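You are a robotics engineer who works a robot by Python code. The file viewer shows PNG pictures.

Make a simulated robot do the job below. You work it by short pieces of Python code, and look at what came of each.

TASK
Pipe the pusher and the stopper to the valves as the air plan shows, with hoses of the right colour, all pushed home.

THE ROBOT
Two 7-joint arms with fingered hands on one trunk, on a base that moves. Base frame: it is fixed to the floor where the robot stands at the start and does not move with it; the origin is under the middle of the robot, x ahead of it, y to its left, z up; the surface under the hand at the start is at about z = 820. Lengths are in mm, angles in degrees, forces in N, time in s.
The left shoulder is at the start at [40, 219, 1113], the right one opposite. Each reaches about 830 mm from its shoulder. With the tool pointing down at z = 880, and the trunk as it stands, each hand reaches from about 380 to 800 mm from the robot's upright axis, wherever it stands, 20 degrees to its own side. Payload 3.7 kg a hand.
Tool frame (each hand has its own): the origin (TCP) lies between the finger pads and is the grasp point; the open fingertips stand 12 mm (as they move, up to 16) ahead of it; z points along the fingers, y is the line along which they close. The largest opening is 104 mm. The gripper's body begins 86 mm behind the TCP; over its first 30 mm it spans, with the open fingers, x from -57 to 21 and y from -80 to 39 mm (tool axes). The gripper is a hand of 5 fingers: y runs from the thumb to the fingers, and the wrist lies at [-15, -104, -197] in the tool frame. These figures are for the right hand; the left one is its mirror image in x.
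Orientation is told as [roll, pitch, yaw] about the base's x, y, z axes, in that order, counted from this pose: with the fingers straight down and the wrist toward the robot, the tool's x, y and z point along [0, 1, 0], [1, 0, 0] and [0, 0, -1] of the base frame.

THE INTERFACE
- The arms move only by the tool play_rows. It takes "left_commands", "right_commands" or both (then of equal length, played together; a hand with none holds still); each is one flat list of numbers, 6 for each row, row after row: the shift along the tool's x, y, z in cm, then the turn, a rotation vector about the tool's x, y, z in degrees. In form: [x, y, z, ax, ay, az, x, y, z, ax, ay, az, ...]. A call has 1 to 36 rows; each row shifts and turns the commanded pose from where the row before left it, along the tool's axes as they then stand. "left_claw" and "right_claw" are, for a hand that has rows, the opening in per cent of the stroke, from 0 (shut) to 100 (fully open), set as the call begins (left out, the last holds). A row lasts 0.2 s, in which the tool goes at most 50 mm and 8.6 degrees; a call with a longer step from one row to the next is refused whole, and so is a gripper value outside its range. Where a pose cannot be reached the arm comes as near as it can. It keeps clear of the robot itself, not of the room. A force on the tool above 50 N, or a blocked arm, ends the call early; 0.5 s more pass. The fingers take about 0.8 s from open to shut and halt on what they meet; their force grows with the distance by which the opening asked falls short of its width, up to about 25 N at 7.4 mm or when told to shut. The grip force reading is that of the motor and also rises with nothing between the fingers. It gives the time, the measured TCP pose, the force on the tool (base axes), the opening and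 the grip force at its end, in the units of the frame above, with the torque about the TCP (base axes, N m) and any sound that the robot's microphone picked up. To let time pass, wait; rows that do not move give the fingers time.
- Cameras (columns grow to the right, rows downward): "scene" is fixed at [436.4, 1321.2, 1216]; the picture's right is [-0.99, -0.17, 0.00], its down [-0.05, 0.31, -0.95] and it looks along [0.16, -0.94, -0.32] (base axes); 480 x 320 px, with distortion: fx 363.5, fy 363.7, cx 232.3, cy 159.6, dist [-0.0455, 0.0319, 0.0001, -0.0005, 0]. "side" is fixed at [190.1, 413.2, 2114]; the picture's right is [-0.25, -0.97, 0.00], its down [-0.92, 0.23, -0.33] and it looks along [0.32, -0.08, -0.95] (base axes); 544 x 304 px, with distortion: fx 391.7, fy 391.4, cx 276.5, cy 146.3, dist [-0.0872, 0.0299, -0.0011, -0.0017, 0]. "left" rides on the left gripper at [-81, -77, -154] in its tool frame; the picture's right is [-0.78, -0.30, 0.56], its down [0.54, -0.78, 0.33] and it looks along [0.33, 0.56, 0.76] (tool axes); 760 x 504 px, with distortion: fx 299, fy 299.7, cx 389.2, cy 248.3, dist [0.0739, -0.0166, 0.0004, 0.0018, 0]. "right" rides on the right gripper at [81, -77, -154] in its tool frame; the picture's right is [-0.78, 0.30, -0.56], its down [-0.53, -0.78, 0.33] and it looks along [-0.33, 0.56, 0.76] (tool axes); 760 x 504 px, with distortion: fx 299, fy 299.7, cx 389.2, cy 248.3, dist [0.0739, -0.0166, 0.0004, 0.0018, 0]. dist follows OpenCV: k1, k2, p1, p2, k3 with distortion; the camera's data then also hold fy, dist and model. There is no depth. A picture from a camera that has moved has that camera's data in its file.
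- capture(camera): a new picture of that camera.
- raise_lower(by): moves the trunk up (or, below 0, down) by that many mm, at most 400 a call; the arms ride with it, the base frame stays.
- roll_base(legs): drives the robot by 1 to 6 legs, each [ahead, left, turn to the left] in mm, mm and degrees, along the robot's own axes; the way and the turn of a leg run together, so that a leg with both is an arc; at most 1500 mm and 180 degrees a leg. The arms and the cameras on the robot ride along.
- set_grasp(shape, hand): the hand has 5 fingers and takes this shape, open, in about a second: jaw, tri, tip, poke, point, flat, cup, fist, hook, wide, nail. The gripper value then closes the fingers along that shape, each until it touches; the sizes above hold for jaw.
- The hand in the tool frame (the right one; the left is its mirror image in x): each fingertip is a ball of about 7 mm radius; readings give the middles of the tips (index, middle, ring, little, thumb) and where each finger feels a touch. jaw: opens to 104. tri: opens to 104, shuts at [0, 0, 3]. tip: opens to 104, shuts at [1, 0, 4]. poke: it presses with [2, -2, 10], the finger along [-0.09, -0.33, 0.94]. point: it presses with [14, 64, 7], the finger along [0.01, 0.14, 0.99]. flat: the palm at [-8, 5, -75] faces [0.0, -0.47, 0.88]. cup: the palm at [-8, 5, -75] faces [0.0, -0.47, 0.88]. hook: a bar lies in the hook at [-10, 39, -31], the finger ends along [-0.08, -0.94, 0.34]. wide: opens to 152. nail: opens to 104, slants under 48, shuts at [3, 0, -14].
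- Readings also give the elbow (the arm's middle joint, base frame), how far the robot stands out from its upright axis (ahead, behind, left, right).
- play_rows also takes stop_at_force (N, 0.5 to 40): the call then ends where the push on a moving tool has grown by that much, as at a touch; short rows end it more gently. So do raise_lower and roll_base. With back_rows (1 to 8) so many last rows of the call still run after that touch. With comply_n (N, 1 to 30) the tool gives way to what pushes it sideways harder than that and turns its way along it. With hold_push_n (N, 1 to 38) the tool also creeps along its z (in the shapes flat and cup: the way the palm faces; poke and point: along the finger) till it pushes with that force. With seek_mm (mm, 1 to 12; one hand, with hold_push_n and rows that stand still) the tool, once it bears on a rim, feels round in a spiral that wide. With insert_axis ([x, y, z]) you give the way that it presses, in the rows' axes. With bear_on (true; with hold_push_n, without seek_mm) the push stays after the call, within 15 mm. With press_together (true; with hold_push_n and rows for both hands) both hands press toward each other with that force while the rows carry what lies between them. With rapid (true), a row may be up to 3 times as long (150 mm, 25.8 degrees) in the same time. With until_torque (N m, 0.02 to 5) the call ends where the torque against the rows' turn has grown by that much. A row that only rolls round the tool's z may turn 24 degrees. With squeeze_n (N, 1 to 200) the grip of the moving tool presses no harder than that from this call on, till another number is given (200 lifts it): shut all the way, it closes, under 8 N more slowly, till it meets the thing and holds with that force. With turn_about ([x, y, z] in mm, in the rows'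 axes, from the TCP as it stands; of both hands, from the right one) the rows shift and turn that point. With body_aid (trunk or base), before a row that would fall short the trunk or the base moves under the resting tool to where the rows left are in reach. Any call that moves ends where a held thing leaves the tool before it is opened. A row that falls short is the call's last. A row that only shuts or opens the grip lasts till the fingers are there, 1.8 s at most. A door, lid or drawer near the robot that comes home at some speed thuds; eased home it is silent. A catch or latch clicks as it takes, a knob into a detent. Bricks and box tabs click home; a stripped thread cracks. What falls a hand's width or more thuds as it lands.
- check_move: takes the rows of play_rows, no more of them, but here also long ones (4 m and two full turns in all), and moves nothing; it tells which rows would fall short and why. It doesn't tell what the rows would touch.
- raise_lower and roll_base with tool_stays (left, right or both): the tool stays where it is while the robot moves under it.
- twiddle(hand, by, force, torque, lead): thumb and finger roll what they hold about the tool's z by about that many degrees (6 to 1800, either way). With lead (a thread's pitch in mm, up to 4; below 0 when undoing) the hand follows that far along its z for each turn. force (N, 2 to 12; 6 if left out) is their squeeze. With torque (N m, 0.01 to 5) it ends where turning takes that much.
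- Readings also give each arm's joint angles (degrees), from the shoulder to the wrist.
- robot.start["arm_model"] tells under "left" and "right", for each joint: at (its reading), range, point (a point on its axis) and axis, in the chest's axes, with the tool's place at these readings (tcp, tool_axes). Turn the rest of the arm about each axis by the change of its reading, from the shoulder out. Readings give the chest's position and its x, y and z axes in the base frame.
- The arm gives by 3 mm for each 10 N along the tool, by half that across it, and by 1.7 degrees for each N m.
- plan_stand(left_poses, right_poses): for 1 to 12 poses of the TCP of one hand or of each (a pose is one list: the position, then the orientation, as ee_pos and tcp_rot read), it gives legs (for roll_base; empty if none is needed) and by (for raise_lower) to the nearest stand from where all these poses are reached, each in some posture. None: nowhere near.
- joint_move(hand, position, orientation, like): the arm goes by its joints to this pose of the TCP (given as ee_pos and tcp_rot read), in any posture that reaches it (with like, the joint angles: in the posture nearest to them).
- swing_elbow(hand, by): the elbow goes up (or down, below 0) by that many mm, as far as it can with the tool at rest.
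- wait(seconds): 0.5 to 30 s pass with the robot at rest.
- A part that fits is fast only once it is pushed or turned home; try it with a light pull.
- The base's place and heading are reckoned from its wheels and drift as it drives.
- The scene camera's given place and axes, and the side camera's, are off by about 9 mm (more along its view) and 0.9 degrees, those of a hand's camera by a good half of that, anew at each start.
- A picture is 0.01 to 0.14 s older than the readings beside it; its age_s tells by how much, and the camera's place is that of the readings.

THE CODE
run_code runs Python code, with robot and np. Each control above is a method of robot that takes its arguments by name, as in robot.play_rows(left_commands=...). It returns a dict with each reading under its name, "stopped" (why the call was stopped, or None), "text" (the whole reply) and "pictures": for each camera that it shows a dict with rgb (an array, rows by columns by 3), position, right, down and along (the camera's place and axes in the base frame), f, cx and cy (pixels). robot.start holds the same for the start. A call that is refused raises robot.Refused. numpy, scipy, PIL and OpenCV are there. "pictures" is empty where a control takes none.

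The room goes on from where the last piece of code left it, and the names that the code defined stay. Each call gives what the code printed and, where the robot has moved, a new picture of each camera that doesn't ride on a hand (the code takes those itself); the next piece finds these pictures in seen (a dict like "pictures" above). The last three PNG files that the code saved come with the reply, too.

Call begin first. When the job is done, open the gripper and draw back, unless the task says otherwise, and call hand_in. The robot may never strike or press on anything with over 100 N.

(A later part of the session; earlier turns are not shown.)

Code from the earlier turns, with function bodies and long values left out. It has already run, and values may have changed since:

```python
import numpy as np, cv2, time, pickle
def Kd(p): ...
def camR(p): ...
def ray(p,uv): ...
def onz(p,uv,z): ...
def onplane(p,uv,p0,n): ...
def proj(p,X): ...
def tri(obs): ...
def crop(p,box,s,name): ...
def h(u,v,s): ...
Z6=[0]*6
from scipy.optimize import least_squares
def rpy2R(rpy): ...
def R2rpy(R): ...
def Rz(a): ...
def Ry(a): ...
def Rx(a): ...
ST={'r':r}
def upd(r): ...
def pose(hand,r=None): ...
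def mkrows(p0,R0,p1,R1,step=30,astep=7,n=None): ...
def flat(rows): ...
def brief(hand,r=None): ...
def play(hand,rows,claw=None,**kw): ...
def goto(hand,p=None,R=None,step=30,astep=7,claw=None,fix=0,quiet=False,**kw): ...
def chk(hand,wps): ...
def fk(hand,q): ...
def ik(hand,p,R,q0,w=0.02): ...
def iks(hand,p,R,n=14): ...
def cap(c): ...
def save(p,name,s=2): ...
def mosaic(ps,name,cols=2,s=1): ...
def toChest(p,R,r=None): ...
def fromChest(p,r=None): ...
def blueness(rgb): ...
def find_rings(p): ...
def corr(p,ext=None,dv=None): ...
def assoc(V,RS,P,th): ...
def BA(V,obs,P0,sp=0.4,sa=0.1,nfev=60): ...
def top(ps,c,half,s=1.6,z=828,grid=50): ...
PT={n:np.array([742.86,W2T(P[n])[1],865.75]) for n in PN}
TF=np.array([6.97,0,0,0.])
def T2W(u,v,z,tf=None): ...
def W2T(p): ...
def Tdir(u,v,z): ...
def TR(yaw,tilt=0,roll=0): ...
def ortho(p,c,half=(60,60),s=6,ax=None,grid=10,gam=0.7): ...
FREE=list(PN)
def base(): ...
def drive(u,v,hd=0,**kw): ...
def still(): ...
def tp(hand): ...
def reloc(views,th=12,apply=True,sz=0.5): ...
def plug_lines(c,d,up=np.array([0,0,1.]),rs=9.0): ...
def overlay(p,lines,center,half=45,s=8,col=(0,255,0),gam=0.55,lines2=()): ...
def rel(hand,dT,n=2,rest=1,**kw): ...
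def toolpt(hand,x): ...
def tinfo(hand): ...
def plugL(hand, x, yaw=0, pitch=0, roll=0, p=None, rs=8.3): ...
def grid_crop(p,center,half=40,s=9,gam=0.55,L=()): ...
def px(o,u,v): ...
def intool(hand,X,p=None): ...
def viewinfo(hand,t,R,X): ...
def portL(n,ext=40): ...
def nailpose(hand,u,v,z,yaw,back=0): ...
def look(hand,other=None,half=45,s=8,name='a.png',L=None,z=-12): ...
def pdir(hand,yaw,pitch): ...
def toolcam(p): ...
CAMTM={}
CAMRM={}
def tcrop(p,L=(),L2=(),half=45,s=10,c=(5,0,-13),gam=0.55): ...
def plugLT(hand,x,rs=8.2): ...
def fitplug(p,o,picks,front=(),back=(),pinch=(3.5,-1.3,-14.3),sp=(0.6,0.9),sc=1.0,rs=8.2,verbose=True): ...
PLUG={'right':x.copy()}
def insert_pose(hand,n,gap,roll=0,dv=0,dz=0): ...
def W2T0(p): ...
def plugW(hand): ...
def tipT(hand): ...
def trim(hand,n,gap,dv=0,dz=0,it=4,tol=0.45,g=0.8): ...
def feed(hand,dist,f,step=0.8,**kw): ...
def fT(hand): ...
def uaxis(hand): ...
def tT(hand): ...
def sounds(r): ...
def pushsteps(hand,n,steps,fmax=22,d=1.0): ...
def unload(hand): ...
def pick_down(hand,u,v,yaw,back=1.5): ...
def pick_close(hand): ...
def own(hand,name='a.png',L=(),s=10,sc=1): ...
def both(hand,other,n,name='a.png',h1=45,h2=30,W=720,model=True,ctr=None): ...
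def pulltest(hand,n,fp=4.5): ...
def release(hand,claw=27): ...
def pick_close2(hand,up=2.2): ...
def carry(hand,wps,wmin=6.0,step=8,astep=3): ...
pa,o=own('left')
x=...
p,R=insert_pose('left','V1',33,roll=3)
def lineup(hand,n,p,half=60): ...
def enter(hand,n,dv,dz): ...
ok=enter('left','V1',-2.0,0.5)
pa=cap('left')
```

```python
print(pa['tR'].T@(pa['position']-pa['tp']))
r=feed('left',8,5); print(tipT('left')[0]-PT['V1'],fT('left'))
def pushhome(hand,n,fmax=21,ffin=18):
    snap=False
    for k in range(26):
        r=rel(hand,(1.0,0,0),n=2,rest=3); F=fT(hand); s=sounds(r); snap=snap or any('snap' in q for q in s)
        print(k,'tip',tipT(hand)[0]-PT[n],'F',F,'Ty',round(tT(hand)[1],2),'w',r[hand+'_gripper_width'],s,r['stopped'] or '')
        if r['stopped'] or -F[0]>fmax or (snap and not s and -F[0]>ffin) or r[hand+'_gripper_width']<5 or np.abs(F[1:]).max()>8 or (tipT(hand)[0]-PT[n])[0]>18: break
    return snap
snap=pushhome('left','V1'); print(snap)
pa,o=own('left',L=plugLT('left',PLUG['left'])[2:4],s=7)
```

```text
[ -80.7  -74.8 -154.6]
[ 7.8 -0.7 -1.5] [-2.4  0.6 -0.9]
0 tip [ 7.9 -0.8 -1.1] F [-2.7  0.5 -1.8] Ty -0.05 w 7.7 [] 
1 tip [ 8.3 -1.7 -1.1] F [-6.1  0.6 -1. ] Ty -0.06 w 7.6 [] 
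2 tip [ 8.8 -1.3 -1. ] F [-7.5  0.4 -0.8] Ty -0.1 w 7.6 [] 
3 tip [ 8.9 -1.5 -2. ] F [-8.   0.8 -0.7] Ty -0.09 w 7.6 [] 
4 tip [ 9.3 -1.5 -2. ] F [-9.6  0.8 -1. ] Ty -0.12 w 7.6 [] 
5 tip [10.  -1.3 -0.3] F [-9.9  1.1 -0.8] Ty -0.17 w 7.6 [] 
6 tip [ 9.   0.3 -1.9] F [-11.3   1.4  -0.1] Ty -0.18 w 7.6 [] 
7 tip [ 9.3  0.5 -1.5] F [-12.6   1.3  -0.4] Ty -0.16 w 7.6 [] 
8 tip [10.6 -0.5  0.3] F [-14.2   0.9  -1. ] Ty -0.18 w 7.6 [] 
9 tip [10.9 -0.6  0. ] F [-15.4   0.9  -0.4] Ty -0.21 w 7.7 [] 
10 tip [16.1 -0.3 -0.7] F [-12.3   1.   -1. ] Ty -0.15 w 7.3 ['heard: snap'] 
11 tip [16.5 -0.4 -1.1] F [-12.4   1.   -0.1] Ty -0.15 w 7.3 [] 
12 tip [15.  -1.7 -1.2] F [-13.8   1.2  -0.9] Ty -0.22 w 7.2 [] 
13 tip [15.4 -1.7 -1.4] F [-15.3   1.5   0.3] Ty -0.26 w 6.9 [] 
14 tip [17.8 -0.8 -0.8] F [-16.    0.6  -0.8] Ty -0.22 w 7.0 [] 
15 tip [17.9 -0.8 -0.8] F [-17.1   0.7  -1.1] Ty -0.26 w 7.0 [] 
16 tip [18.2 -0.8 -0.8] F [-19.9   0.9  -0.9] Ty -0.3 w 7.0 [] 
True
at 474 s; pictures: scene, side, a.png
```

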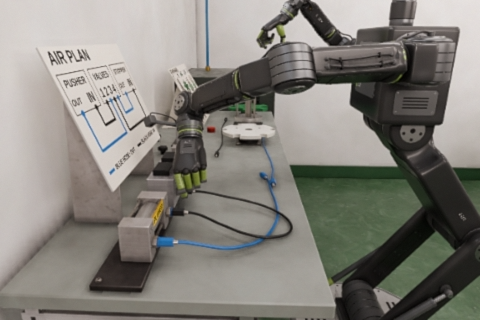

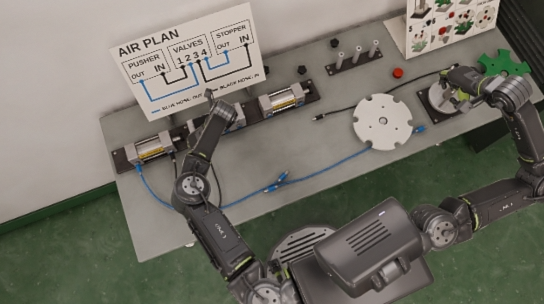

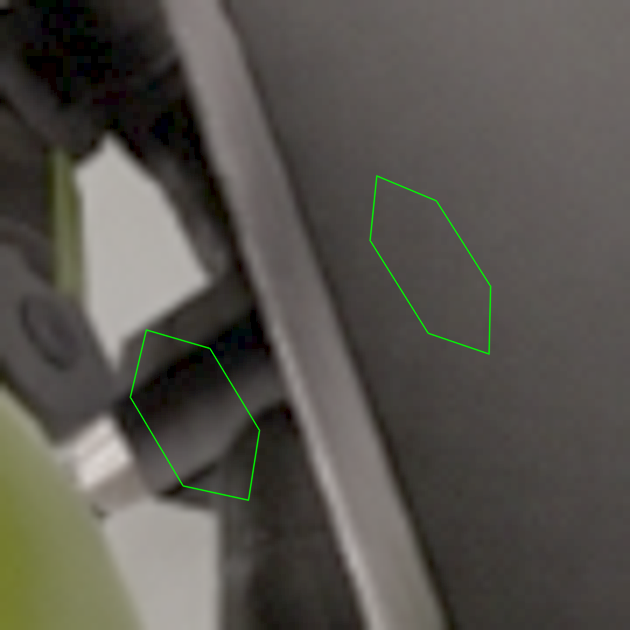

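```python
pulltest('left','V1')
if release('left'):
    FREE.remove('V1')
    goto('left',T2W(661,480,930),TR(90,0,15)); still(); pa=cap('left')
    goto('left',T2W(560,330,930),TR(30,0,5)); still(); p1=cap('left')
    goto('left',T2W(530,300,900),TR(10,0,5)); still(); p2=cap('left')
    mosaic([ortho(pa,T2W(*PT['V1'])-Tdir(10,0,0),half=(22,30),s=11)],'a.png',cols=1)
    mosaic([ortho(p,T2W(520,270,826.7),half=(100,80),s=3.5) for p in [p1,p2]],'b.png')
    print(ST['r']['left_joint angles'])
```

```text
pull tip [14.8 -2.4 -0.7] F [ 4.7  2.4 -3.6] w 7.1 [] None
unloaded [ 0.9  0.9 -1.5]
left pos [653.1, 522.3, 896.9] rot [4.4, 3.4, 97.4] F [-0.1, -0.2, -0.3] T [0.02, 0.02, 0.02] w 28.5 g 0.0 stop None
left pos [600.7, 548.0, 930.3] rot [-0.1, 14.8, 96.6] F [-0.9, -1.2, -0.7] T [0.02, -0.03, 0.02] w 28.5 g 0.1 stop None
left pos [517.9, 390.6, 929.9] rot [-0.2, 5.0, 36.4] F [0.0, -0.9, 0.8] T [-0.01, -0.03, 0.01] w 28.4 g 0.0 stop None
left pos [490.2, 357.8, 900.8] rot [0.4, 5.0, 16.0] F [0.2, -0.4, 0.0] T [-0.01, -0.02, 0.0] w 28.4 g 0.0 stop None
[100.8, 31.5, -115.8, 133.7, -127.2, 82.8, -62.0]
at 494 s; pictures: scene, side, a.png, b.png
```

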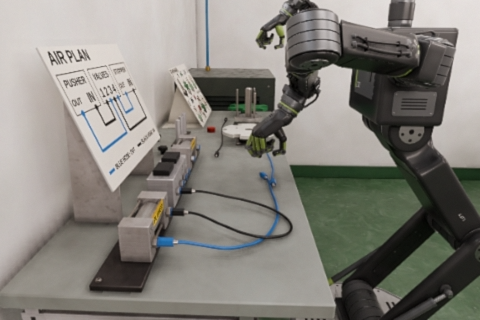

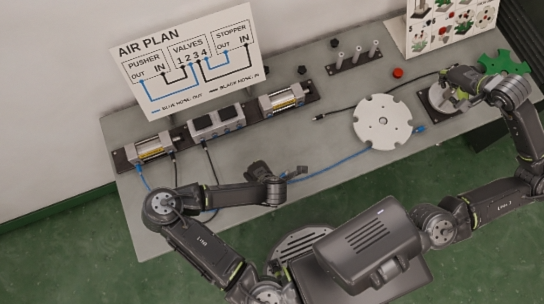

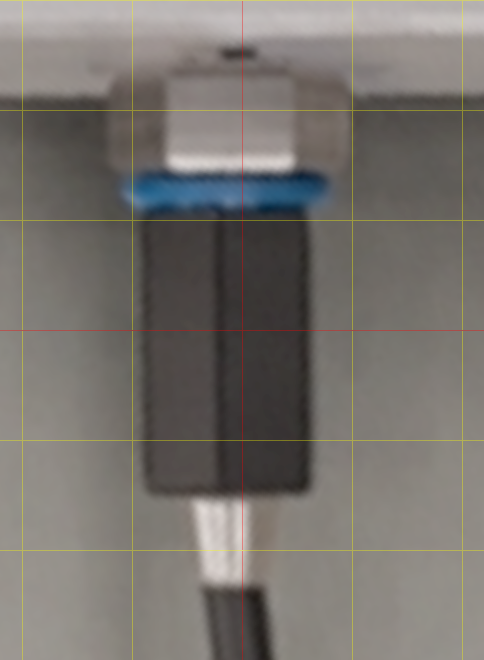

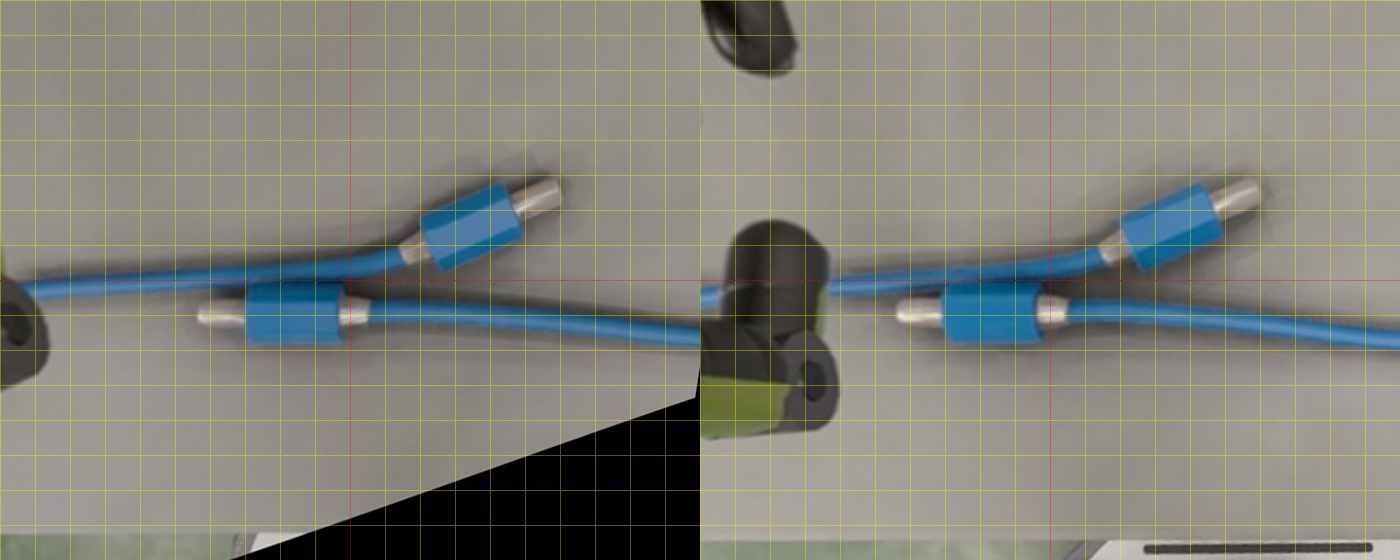

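```python
upd(robot.set_grasp(shape='tip',hand='left')); r=play('left',[Z6]*5,claw=21)
R=TR(22); p=T2W(536.3,235,860); r=goto('left',p,R,step=10)
r=goto('left',T2W(536.3,235,843),R,step=4,stop_at_force=3); still(); p0=cap('left')
r=play('left',[Z6]*9,hold_push_n=2.5); brief('left'); tinfo('left'); p1=cap('left')
mosaic([tcrop(p,s=6,half=60,c=(0,0,4))[0] for p in (p0,p1)],'a.png')
```

```text
left pos [506.3, 290.8, 859.2] rot [-0.2, 0.0, 28.5] F [0.3, 0.3, 0.3] T [-0.03, 0.03, 0.0] w 20.9 g 0.1 stop None
left pos [504.2, 294.3, 843.7] rot [-0.3, 0.0, 28.4] F [0.2, -0.6, 0.1] T [0.0, -0.03, 0.03] w 20.9 g 0.1 stop None
left pos [506.7, 293.4, 833.9] rot [-0.3, 0.0, 28.4] F [0.26, 0.05, -0.1] T [-0.01, -0.01, 0.0] w 20.9 g 0.1 stop None
  T [538.3 235.4 834.1] tips [[-0.2, 18.4, 4.4], [8.6, -3.2, -46.8], [0.3, -19.1, 3.7]]
at 503 s; pictures: scene, side, a.png
```

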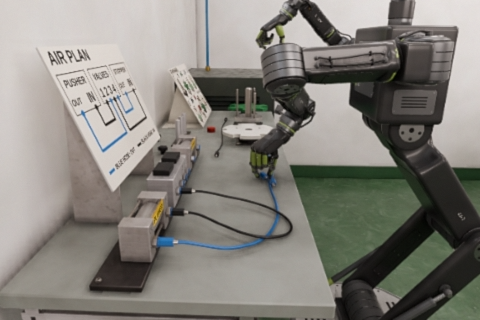

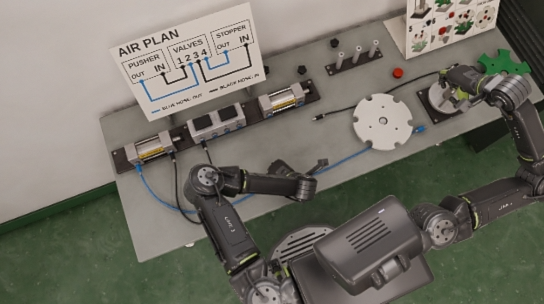

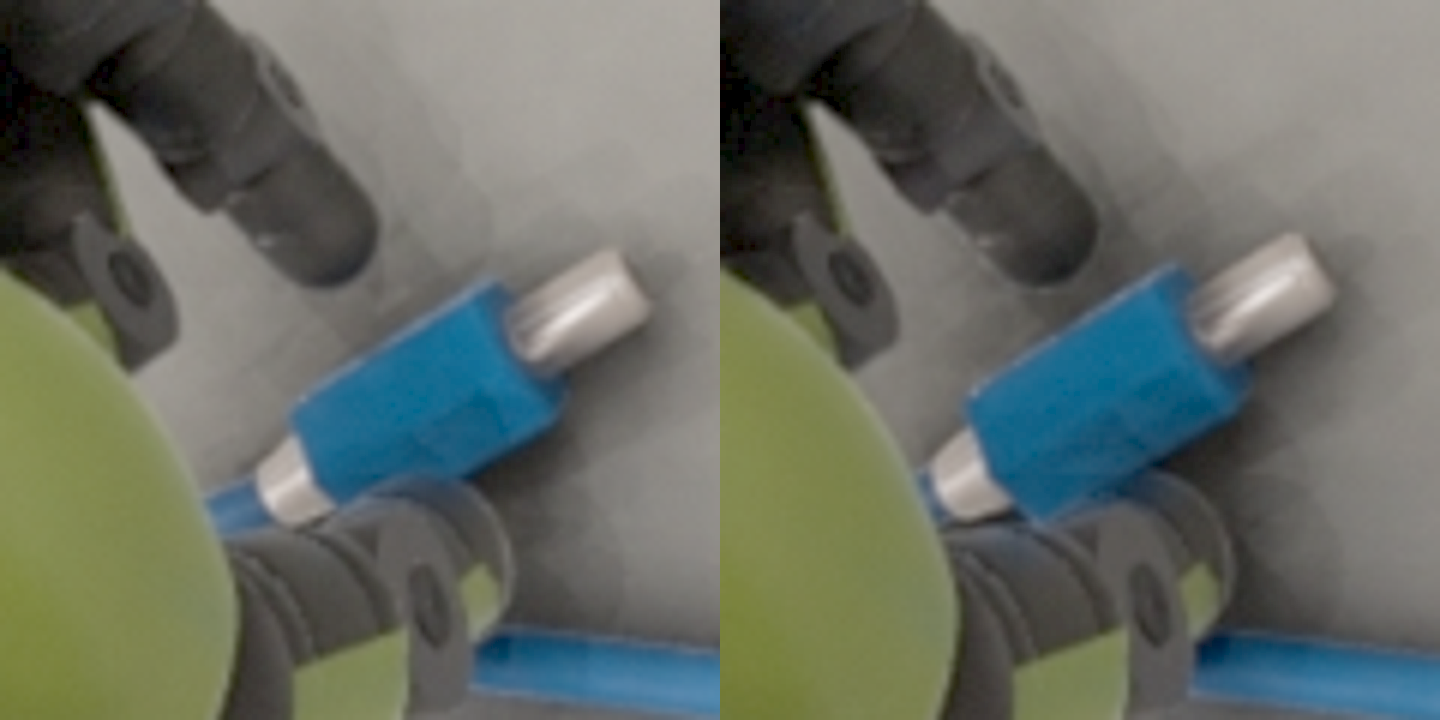

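```python
r=play('left',[Z6]*4,hold_push_n=2.5); brief('left')
r=play('left',[Z6]*7,claw=0,squeeze_n=7,hold_push_n=2); brief('left'); tinfo('left')
r=rel('left',(0,0,3))
t=tp('left')
ok=carry('left',[(T2W(575,250,t[2]+1),TR(32)),(T2W(615,290,t[2]+1),TR(45))],wmin=4,step=8,astep=2.5)
r=rel('left',(0,0,-2),stop_at_force=2)
r=play('left',[Z6]*5,claw=30); r=rel('left',(0,0,60),n=8)
upd(robot.set_grasp(shape='nail',hand='left')); r=play('left',[Z6]*5,claw=27)
still(); p1=cap('left'); save(p1,'b.png',1)
mosaic([ortho(p1,T2W(580,270,826.7),half=(120,100),s=3.5)],'a.png',cols=1)
```

```text
left pos [504.0, 293.5, 831.6] rot [-0.3, 0.0, 28.4] F [0.3, -0.05, 1.07] T [-0.05, 0.03, 0.03] w 21.3 g 0.1 stop None
   >> left_touch: [[-2.9, 18.9, 12.1], -, -, -, [-3.2, -22.0, 11.8]]
left pos [504.0, 293.8, 831.3] rot [-0.3, -0.1, 28.4] F [0.18, -0.07, 2.14] T [0.01, -0.04, -0.01] w 15.7 g 6.9 stop None
   >> left_touch: [[-1.9, 10.1, 6.1], -, -, -, [0.1, -8.5, 5.4]]
  T [535.7 236.1 831.5] tips [[-0.6, 13.1, 4.2], [8.1, -2.9, -57.9], [0.4, -12.9, 3.0]]
left pos [541.3, 311.2, 835.1] rot [0.1, 0.2, 38.4] F [-0.1, -0.1, -1.4] T [0.01, 0.0, 0.05] w 12.2 g 7.2 stop None
   >> left_touch: [[-1.1, 8.7, 5.0], -, -, -, [-0.8, -8.3, 6.1]]
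left pos [575.5, 356.8, 835.2] rot [0.1, -0.3, 51.4] F [0.2, -0.4, -0.5] T [-0.02, 0.01, 0.01] w 12.2 g 7.1 stop None
   >> left_touch: [[-1.7, 8.7, 5.2], -, -, -, [0.0, -8.5, 5.2]]
at 519 s; pictures: scene, side, b.png, a.png
```

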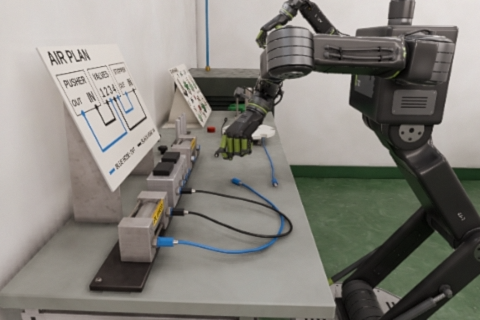

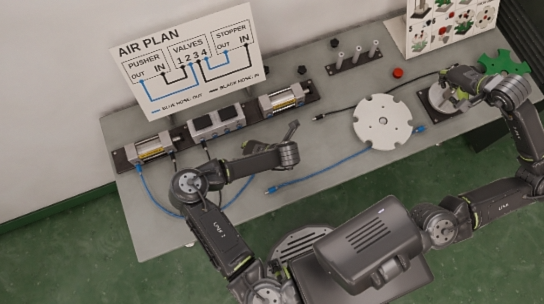

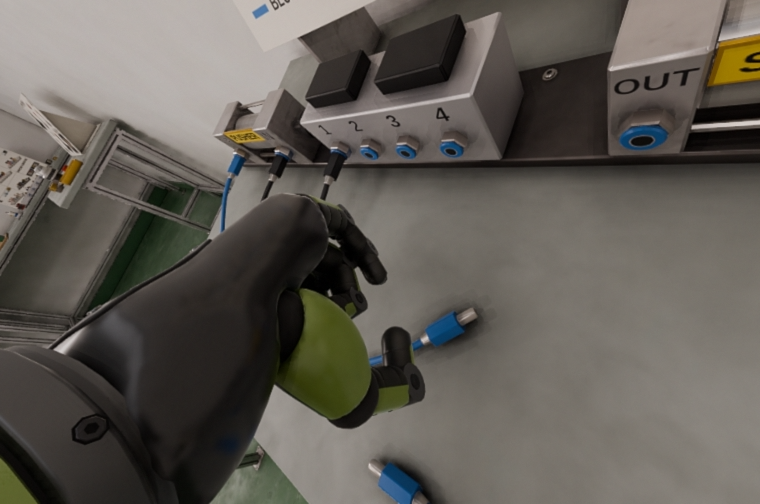

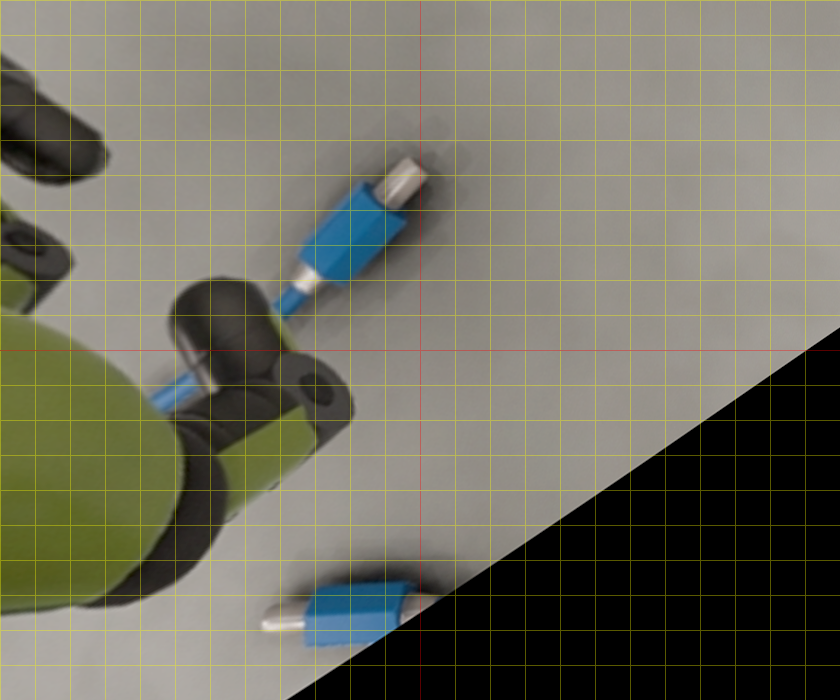

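```python
drive(160,130)
still(); v1=cap('left')
goto('left',T2W(590,380,900),TR(45,-5,5)); still(); v2=cap('left')
goto('left',T2W(600,310,880),TR(46,0,0)); still(); v3=cap('left')
reloc([v1,v2,v3])
PLUG['left']=np.array([-3.6,-1.2,-13.5,0.01,-4,30.])
p,R=insert_pose('left','V2',35,roll=-15); p2,R2=insert_pose('left','V2',-18,roll=-15)
chk('left',[(T2W(613,289,813),TR(46)),(T2W(640,350,836),TR(70,0,-5)),(p,R),(p2,R2)])
print('cam',W2T(p2+R2@CAMTM['left']))
q=ik('left',*toChest(p,R),np.array([92.3,28.7,-116.1,85.6,-104.4,94.0,-31.6]));print(q)
mosaic([ortho(p,T2W(613,289,826.7),half=(50,40),s=7) for p in [v2,v3]],'a.png')
```

```text
base [160.8 131.5   0.5] None
left pos [541.6, 443.8, 901.0] rot [-4.9, 5.0, 50.9] F [-0.6, 0.4, -0.8] T [-0.01, -0.01, 0.0] w 28.5 g 0.0 stop None
left pos [560.5, 371.7, 880.0] rot [-0.1, 0.4, 52.6] F [0.3, 0.0, 0.4] T [0.0, 0.0, 0.01] w 28.5 g 0.1 stop None
reloc ['0V3', '0V4', '0SO', '1V2', '1V3', '1V4', '2V2', '2V3', '2V4'] rms 0.81 tf [6.96, 1.54, -8.46, -0.34] shift at V2 [-1.  -1.3 -0.1] dA 0.51
every row is in reach
left fingertips at the last pose, as now bent (base frame): [[677.0, 503.0, 872.0], [673.0, 468.0, 898.0], [658.0, 461.0, 907.0], [647.0, 456.0, 913.0], [683.0, 460.0, 861.0]]
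cam [820.3 292.8 975.5]
(array([  90.7,   19.8, -122.7,   74.6, -106.7,  104.1,  -34.6]), np.float64(0.004292905584009927))
at 525 s; pictures: scene, side, a.png
```

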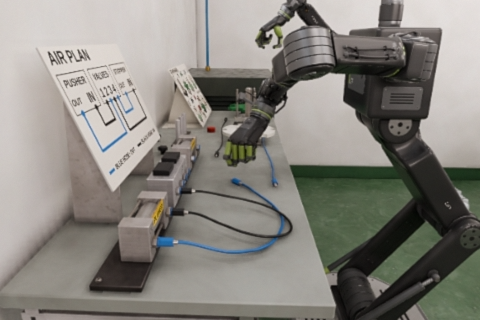

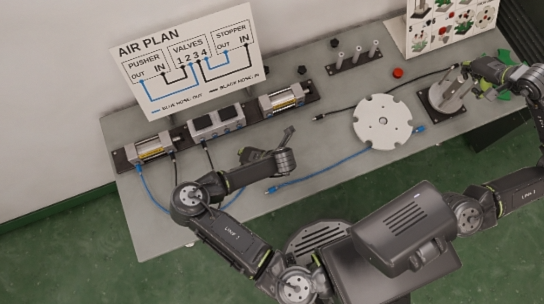

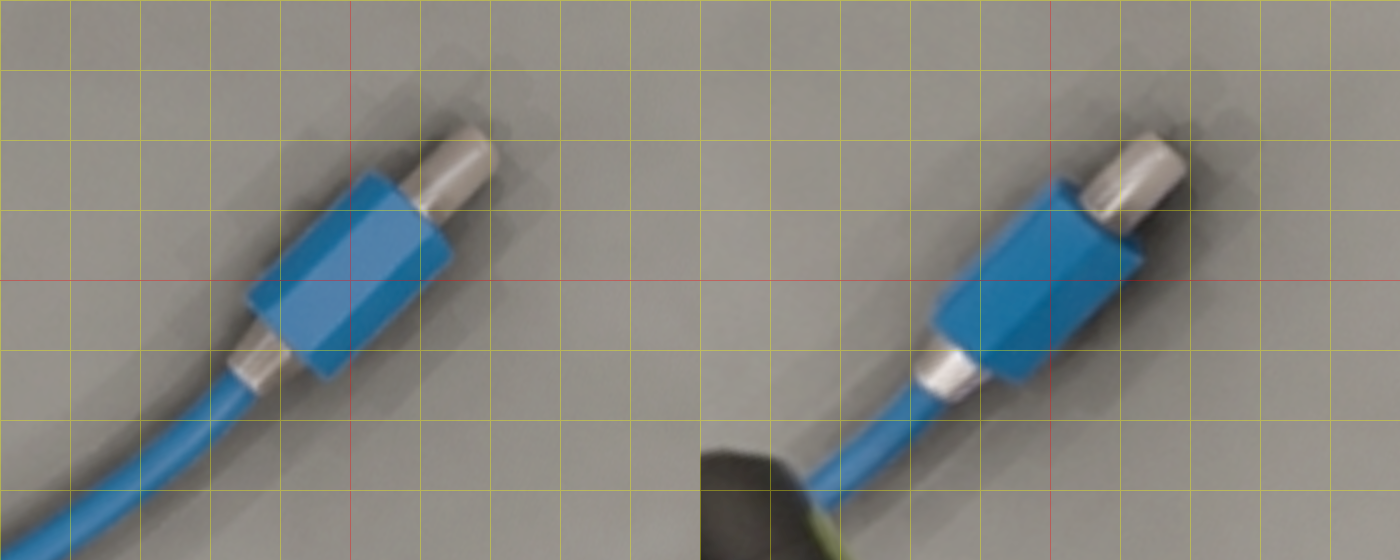

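```python
if pick_down('left',613.2,289.8,44.5,back=2):
    r=play('left',[Z6]*4,hold_push_n=3); brief('left')
    p0=cap('left')
    if pick_close2('left',up=1.8):
        p1=cap('left')
        mosaic([tcrop(p0,s=7)[0],tcrop(p1,s=7)[0]],'a.png')
```

```text
left pos [572.1, 357.8, 813.3] rot [0.1, -0.4, 51.3] F [0.06, 0.26, 1.92] T [0.06, -0.08, -0.02] w 29.2 g 0.0 stop None
   >> left_touch: [[-5.9, 16.4, -7.0], -, -, -, -]
  T [610.7 294.4 813.6] tips [[-2.2, 21.2, -13.8], [9.1, -3.8, -46.8], [-1.7, -22.0, -15.4]]
left pos [571.6, 357.0, 812.9] rot [0.1, -0.4, 51.3] F [0.28, 0.28, 4.12] T [0.06, -0.06, 0.03] w 28.6 g 0.2 stop None
   >> left_touch: [[-6.3, 17.3, -6.0], -, -, -, -]
left pos [572.0, 355.9, 814.1] rot [0.3, -0.3, 51.4] F [0.01, 0.1, 0.44] T [0.02, 0.01, -0.01] w 11.3 g 5.4 stop None
   >> left_touch: [[-4.4, 6.3, -15.2], -, -, -, [-2.4, -8.8, -13.0]]
  T [610.4 292.5 814.4] tips [[-4.8, 12.0, -14.5], [7.7, -2.3, -57.0], [-2.7, -15.4, -15.5]]
left pos [572.4, 357.3, 824.8] rot [0.3, -0.3, 51.4] F [-0.11, -0.1, -0.33] T [0.0, -0.02, 0.0] w 7.6 g 24.7 stop None
   >> left_touch: [[-3.4, 7.1, -14.4], -, -, -, [-3.4, -9.0, -13.7]]
  T [611.  293.9 825.1] tips [[-2.6, 10.0, -12.6], [8.2, -2.1, -58.8], [-2.9, -13.0, -14.9]]
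at 541 s; pictures: scene, side, a.png
```

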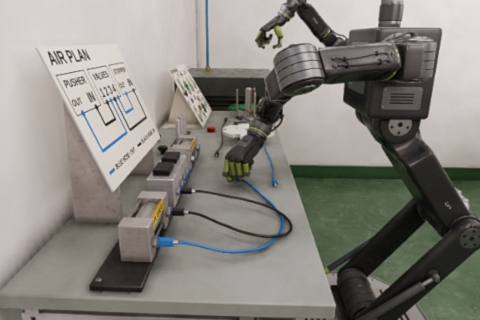

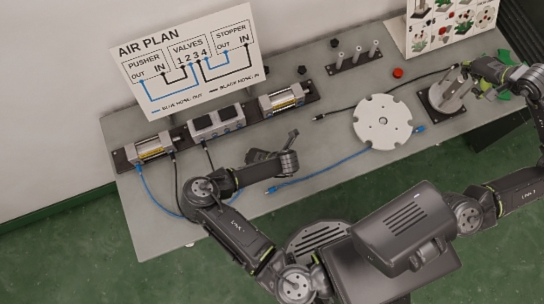

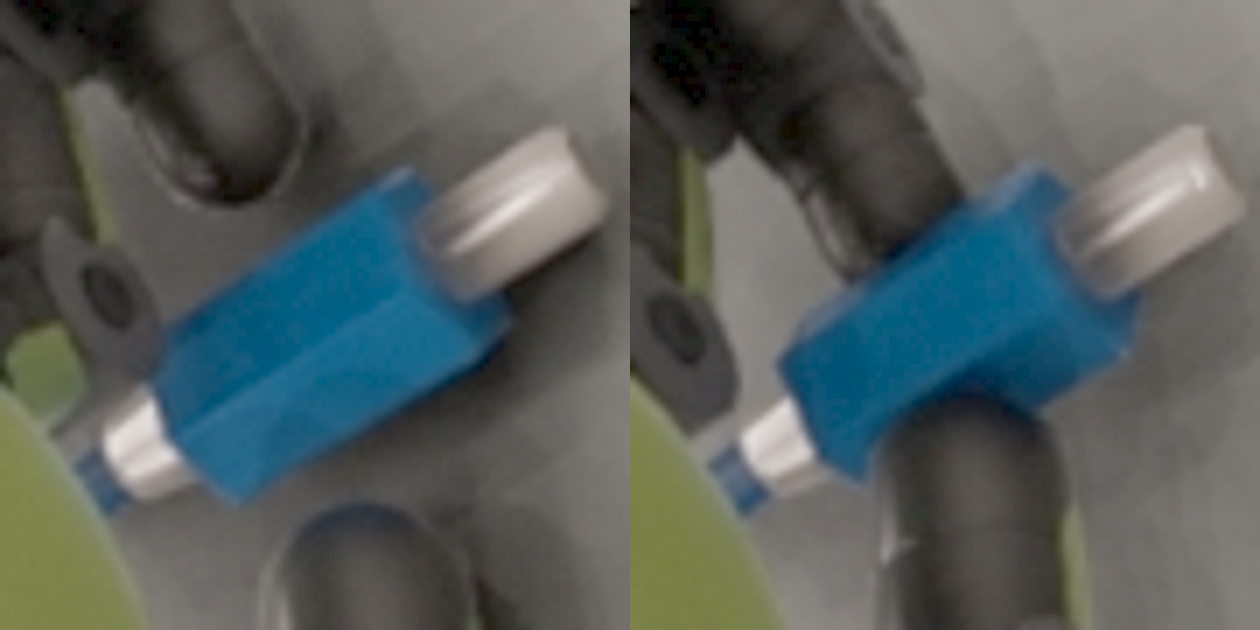

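```python
p,R=insert_pose('left','V2',45,roll=-15)
ok=carry('left',[(T2W(640,350,836),TR(70,0,-5)),(p,R)])
upd(robot.wait(seconds=1)); pa,o=own('left'); print(ST['r']['left_joint angles'])
```

```text
left pos [594.7, 417.2, 837.1] rot [0.1, -4.8, 76.7] F [0.5, 0.5, 0.1] T [0.02, 0.0, -0.02] w 7.5 g 23.8 stop None
   >> left_touch: [[-2.6, 7.3, -14.1], -, -, -, [-3.0, -8.8, -13.5]]
left pos [614.0, 474.6, 853.9] rot [3.7, -14.9, 97.0] F [0.2, -0.8, 0.6] T [0.03, -0.03, -0.04] w 7.5 g 23.9 stop None
   >> left_touch: [[-2.5, 6.7, -13.8], -, -, -, [-3.0, -9.1, -13.3]]
[89.1, 22.0, -118.7, 78.7, -109.6, 107.4, -32.4]
at 547 s; pictures: scene, side, a.png
```

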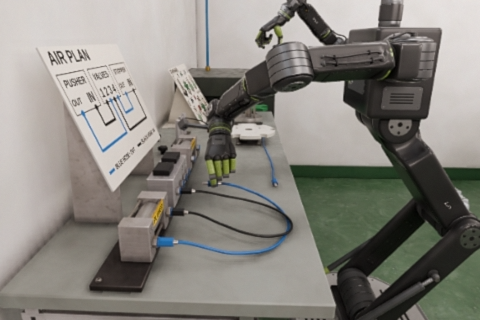

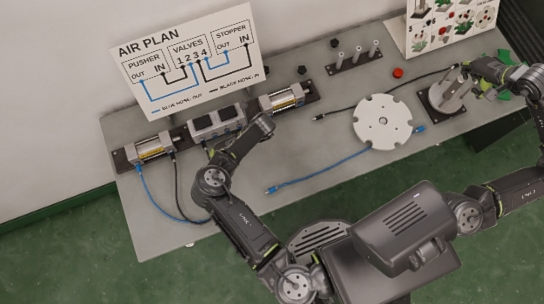

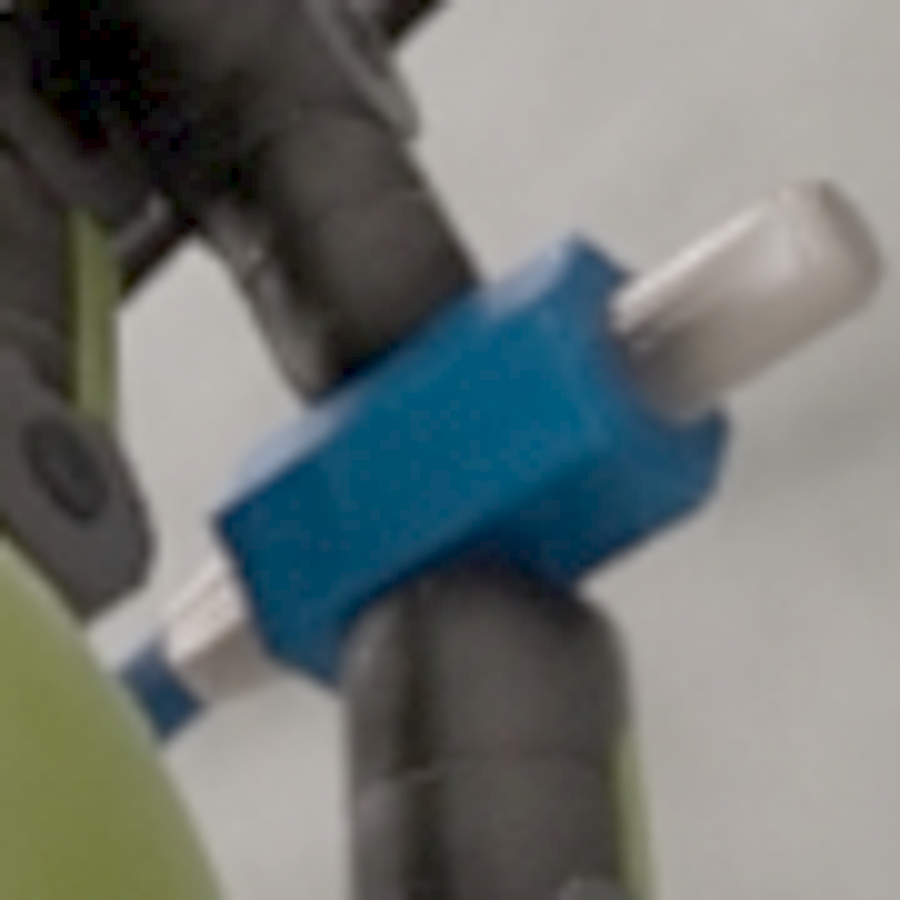

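```python
x=fitplug(pa,o,[(27,(843,235)),(-21,(205,648))],front=[(580,235),(548,298),(607,438),(708,495),(728,420)],back=[(213,520),(270,655),(252,450)],pinch=(3.0,-1.1,-13.8))
PLUG['left']=x
def cpose(p):
    hand=p['cam']; R=camR(p)@CAMRM[hand].T; return np.array(p['position'])-R@CAMTM[hand],R
def lineup(hand,n,p,half=75):
    tp_,tR_=cpose(p); x=PLUG[hand]; d=pdir(hand,x[3],x[4]); tt=W2T(tp_+tR_@(x[:3]+27*d)); dd=Rz(-TF[0])@tR_@d
    L=[l@tR_.T+tp_ for l in plugLT(hand,x)]
    im=overlay(p,[L[0],L[2],L[3]],T2W(*((tt+PT[n])/2))-Tdir(6,0,0),half=half,s=900//(2*half),lines2=portL(n,ext=max(5,PT[n][0]-tt[0]))+[T2W(*(PT[n]+[1.7,0,0]))+9.3*np.array([np.cos(t)*Tdir(0,1,0)+np.sin(t)*np.array([0,0,1.]) for t in np.linspace(0,2*np.pi,33)])])
    mosaic([im],'a.png',cols=1); print('tip-port (camera pose)',tt-PT[n],'(reading)',tipT(hand)[0]-PT[n],'dir',np.round(np.degrees(dd[1:]),1),'cam',W2T(p['position'])-PT[n])
p,R=insert_pose('left','V2',33,roll=-15); r=goto('left',p,R,step=4,astep=2)
still(); pa=cap('left'); lineup('left','V2',pa); save(pa,'b.png',1)
```

```text
plug centre [ -5.4  -1.2 -13.2] yaw,pitch,roll [-1.1 -4.9 14.1] tip [-32.3  -1.7 -15.5] res [-0.1 -0.   0.6 -0.8 -0.3 -0.3 -0.3  0.   0.6 -0.3  0.2  0.2  0.8  0.3 -0.7  0.4 -0.7  0.2 -0.   0.2] sd [0.4 0.4 0.7 0.6 0.9 1.2]
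left pos [623.0, 475.0, 853.3] rot [4.8, -15.1, 98.2] F [0.3, -0.3, -0.6] T [0.0, -0.02, -0.01] w 7.5 g 24.3 stop None
   >> left_touch: [[-3.3, 7.4, -13.2], -, -, -, [-3.2, -9.5, -14.2]]
tip-port (camera pose) [-34.6   1.8  -1.4] (reading) [-33.8  -1.2  -0.2] dir [-0.1 -0.1] cam [  26.4 -105.1  107.9]
at 548 s; pictures: scene, side, a.png, b.png
```

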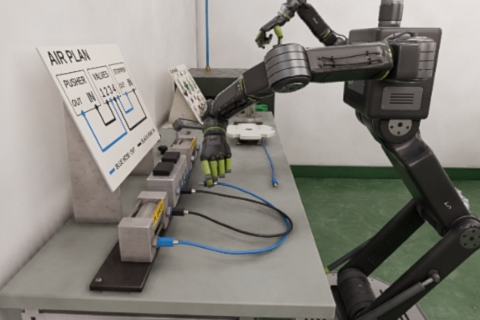

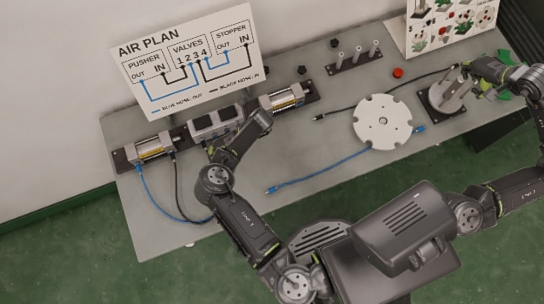

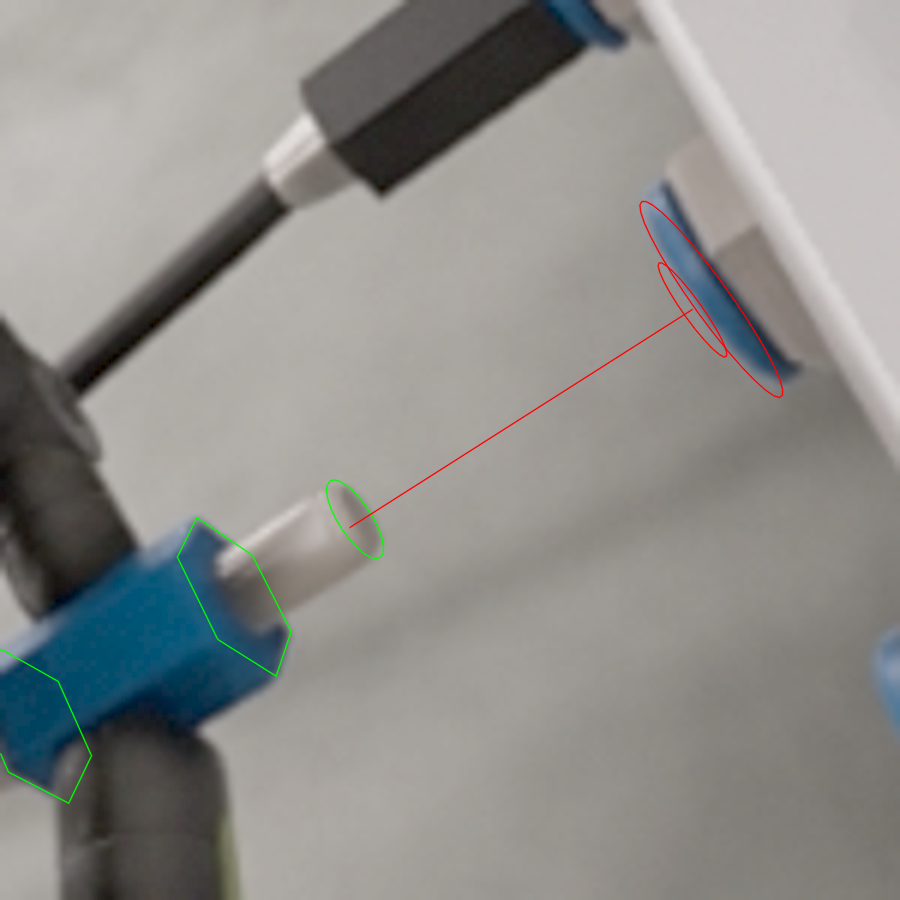

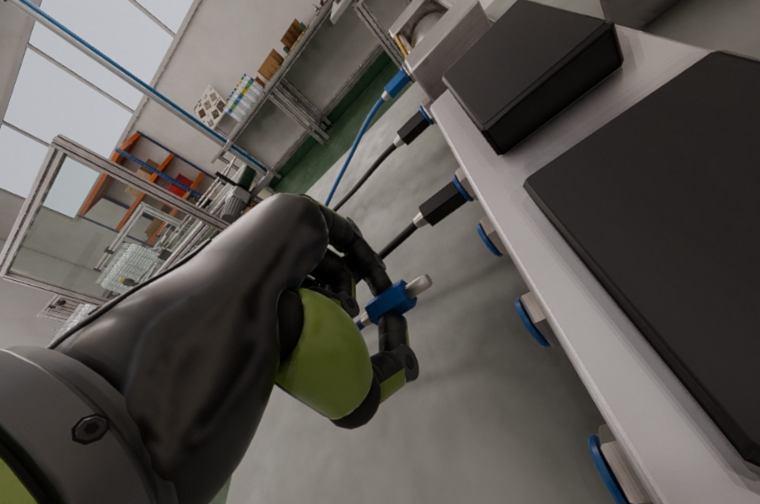

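```python
def ringfix(hand,n,p,ports,verbose=True):
    c=corr(p); S=4; big=cv2.resize(p['rgb'],None,fx=S,fy=S,interpolation=cv2.INTER_CUBIC); m=blueness(big)>0.35
    K,d=Kd(c); Rc=Rz(-TF[0])@camR(c); C=W2T(c['position']); B=[]
    for k in ports:
        ring=T2W(*(PT[k]+[1.7,0,0]))+12.5*np.array([np.cos(t)*Tdir(0,1,0)+np.sin(t)*np.array([0,0,1.]) for t in np.linspace(0,2*np.pi,17)])
        q=np.vstack([proj(c,ring+Tdir(s_,0,0)) for s_ in (-5,5)])
        if q.min()<0 or q[:,0].max()>759 or q[:,1].max()>503: print(k,'at edge'); continue
        H=np.zeros(m.shape,np.uint8); cv2.fillConvexPoly(H,cv2.convexHull(((q+.5)*S).astype(np.int32)),1)
        mm=cv2.morphologyEx((m&(H>0)).astype(np.uint8),cv2.MORPH_OPEN,np.ones((3,3),np.uint8)); ys,xs=np.nonzero(mm)
        if len(xs)<200: print(k,'not seen'); continue
        nn=cv2.undistortPoints(((np.c_[xs,ys]+.5)/S-.5)[:,None].astype(float),K,d)[:,0]; v=np.c_[nn,np.ones(len(nn))]@Rc.T
        a=np.arctan2(v[:,1],-v[:,2]); a0,a1=np.percentile(a,[0.1,99.9]); dist=np.linalg.norm((PT[k]-C)[1:])
        if verbose: print(k,'bearing',round(np.degrees((a0+a1)/2),2),'dia',round(2*dist*np.sin((a1-a0)/2),2))
        B.append((k,(a0+a1)/2))
    def f(e):
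        return np.r_[[(np.arctan2(PT[k][1]-C[1]-e[0],C[2]+e[1]-PT[k][2])-a-np.radians(e[2]))*np.linalg.norm((PT[k]-C)[1:])/0.12 for k,a in B],e[0]/2,e[1]/1.3,e[2]/0.15]
    s=least_squares(f,np.zeros(3)); e=s.x
    tp_,tR_=cpose(p); x=PLUG[hand]; tt=W2T(tp_+tR_@(x[:3]+27*pdir(hand,x[3],x[4])))
    tt2=C+[0,e[0],e[1]]+Rx(e[2])@(tt-C)
    print('camera shift',e,'res',s.fun[:len(B)]*0.12,'tip-port',tt2-PT[n]); return tt2-PT[n]
e=ringfix('left','V2',pa,['V2','V3','V4'])
```

```text
V2 bearing 42.35 dia 17.07
V3 bearing 26.98 dia 17.74
V4 at edge
camera shift [-1.8  1.1  0. ] res [ 0. -0.] tip-port [-34.6   0.1  -0.3]
at 548 s; pictures: none, as the robot has not moved
```

```python
ok=enter('left','V2',-0.1,0.3); brief('left')
if ok:
    r=feed('left',8,5); print(tipT('left')[0]-PT['V2'],fT('left'))
    snap=pushhome('left','V2'); print(snap)
pa=cap('left'); save(pa,'b.png',1)
```

```text
near [-4.3 -0.3  0.4] None
fed [6.3 0.3 0.9] [-2.8  0.6 -1.2] []
left pos [662.7, 481.3, 854.4] rot [4.7, -15.1, 98.1] F [-2.86, 0.24, -1.2] T [0.01, -0.03, -0.01] w 7.6 g 23.3 stop None
   >> left_touch: [[-2.9, 6.7, -13.6], -, -, -, [-3.6, -9.3, -13.9]]
[ 9.6  0.2 -0. ] [-3.7 -0.  -0.7]
0 tip [9.8 0.1 0.3] F [-5.8  1.  -1. ] Ty -0.09 w 7.4 [] 
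1 tip [10.   0.1 -0. ] F [-6.3  0.3 -0.4] Ty -0.06 w 7.4 [] 
2 tip [10.2 -0.  -0.4] F [-7.9  0.3 -0.9] Ty -0.12 w 7.4 [] 
3 tip [11.4  0.5 -0.8] F [-9.3  0.4 -0.3] Ty -0.12 w 7.4 [] 
4 tip [11.7  0.4 -0.7] F [-10.7   1.   -1. ] Ty -0.15 w 7.3 [] 
5 tip [11.9  0.6 -0.7] F [-12.    0.8  -0.7] Ty -0.18 w 7.3 [] 
6 tip [12.2  0.6 -0.9] F [-12.4   0.7  -0.3] Ty -0.19 w 7.3 [] 
7 tip [12.3  0.5 -0.9] F [-13.2   0.8  -0.2] Ty -0.17 w 7.3 [] 
8 tip [12.5 -0.2 -0.9] F [-14.7   1.1   0.3] Ty -0.22 w 7.3 [] 
9 tip [14.1 -0.6 -0.4] F [-16.3   0.9   0.1] Ty -0.23 w 7.3 [] 
10 tip [16.7  0.1 -0.2] F [-12.5   0.2  -0.7] Ty -0.17 w 7.3 ['heard: snap'] 
11 tip [17.2 -0.1 -0.4] F [-11.9   1.3   0. ] Ty -0.17 w 7.2 [] 
12 tip [16.3  0.1 -0.6] F [-14.9   0.5  -0.7] Ty -0.23 w 7.2 [] 
13 tip [16.6  0.3 -0.8] F [-16.8   0.3  -0.5] Ty -0.23 w 7.2 [] 
14 tip [18.6 -0.6 -1.8] F [-16.4   1.3  -1.4] Ty -0.26 w 6.9 [] 
True
at 574 s; pictures: scene, side, b.png
```

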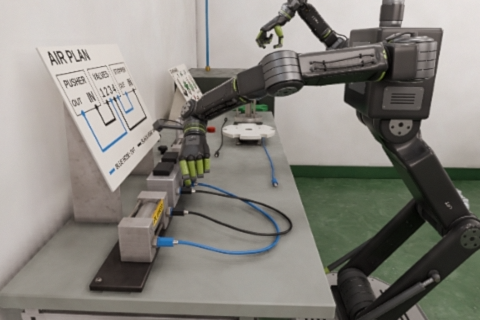

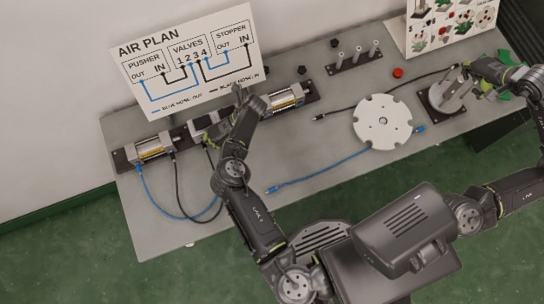

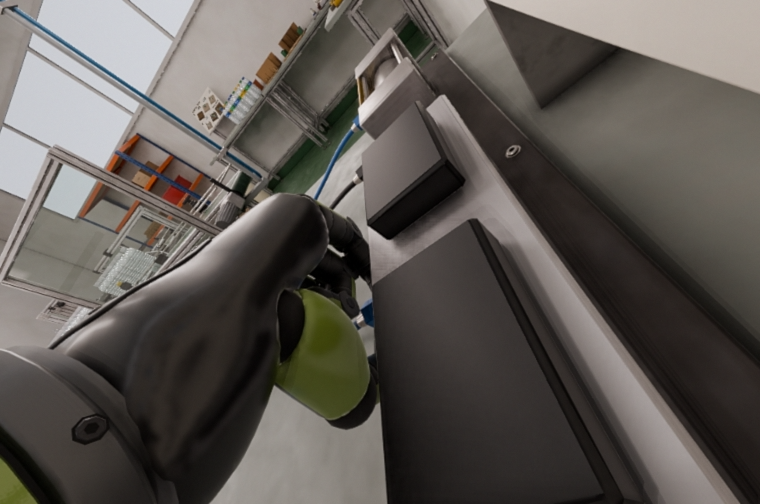

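```python
pushsteps('left','V2',3,fmax=18.5)
pulltest('left','V2')
def release(hand,claw=21):
    unload(hand)
    r=play(hand,[Z6]*5,claw=claw); brief(hand)
    r=rel(hand,(-4,0,0),n=2,rest=0,stop_at_force=5)
    if r['stopped']: brief(hand); return False
    z=Rz(-TF[0])@(-pose(hand)[1][:,2]); z[0]=0
    r=rel(hand,z*20+[-3,0,0],n=8,rest=0,stop_at_force=5)
    if r['stopped']: brief(hand); return False
    r=rel(hand,(-12,0,30),n=8,rest=1,stop_at_force=5); brief(hand)
    return not r['stopped']
if release('left'):
    FREE.remove('V2')
    goto('left',T2W(661,450,930),TR(90,0,15)); still(); pa=cap('left')
    mosaic([ortho(pa,T2W(*PT['V2'])-Tdir(10,-20,0),half=(45,30),s=10)],'a.png',cols=1)
```

```text
0 tip [18.9 -0.6 -1.9] F [-17.2   1.8  -0.7] T [-0.01, -0.26, -0.03] w 6.9 [] None
1 tip [19.  -0.5 -2. ] F [-17.8   0.6  -0.5] T [-0.01, -0.26, 0.01] w 6.8 [] None
2 tip [19.8  0.8 -2. ] F [-19.    1.4  -0.6] T [-0.01, -0.28, -0.01] w 6.8 [] None
 pull tip [17.  -0.3 -1.5] F [ 5.2  2.5 -3.3] w 6.8 [] None
unloaded [ 1.3  1.7 -1.5]
left pos [673.8, 481.8, 852.3] rot [4.7, -15.1, 98.2] F [0.33, 0.65, -0.09] T [-0.01, 0.01, -0.02] w 23.4 g 0.0 stop None
left pos [655.0, 475.5, 902.1] rot [4.6, -15.1, 98.2] F [1.0, 1.2, 0.1] T [-0.03, -0.04, 0.0] w 23.4 g 0.1 stop None
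left pos [603.6, 518.5, 929.6] rot [-0.1, 14.8, 96.8] F [0.2, -0.3, 0.6] T [-0.01, -0.01, 0.0] w 23.4 g 0.1 stop None
at 595 s; pictures: scene, side, a.png
```

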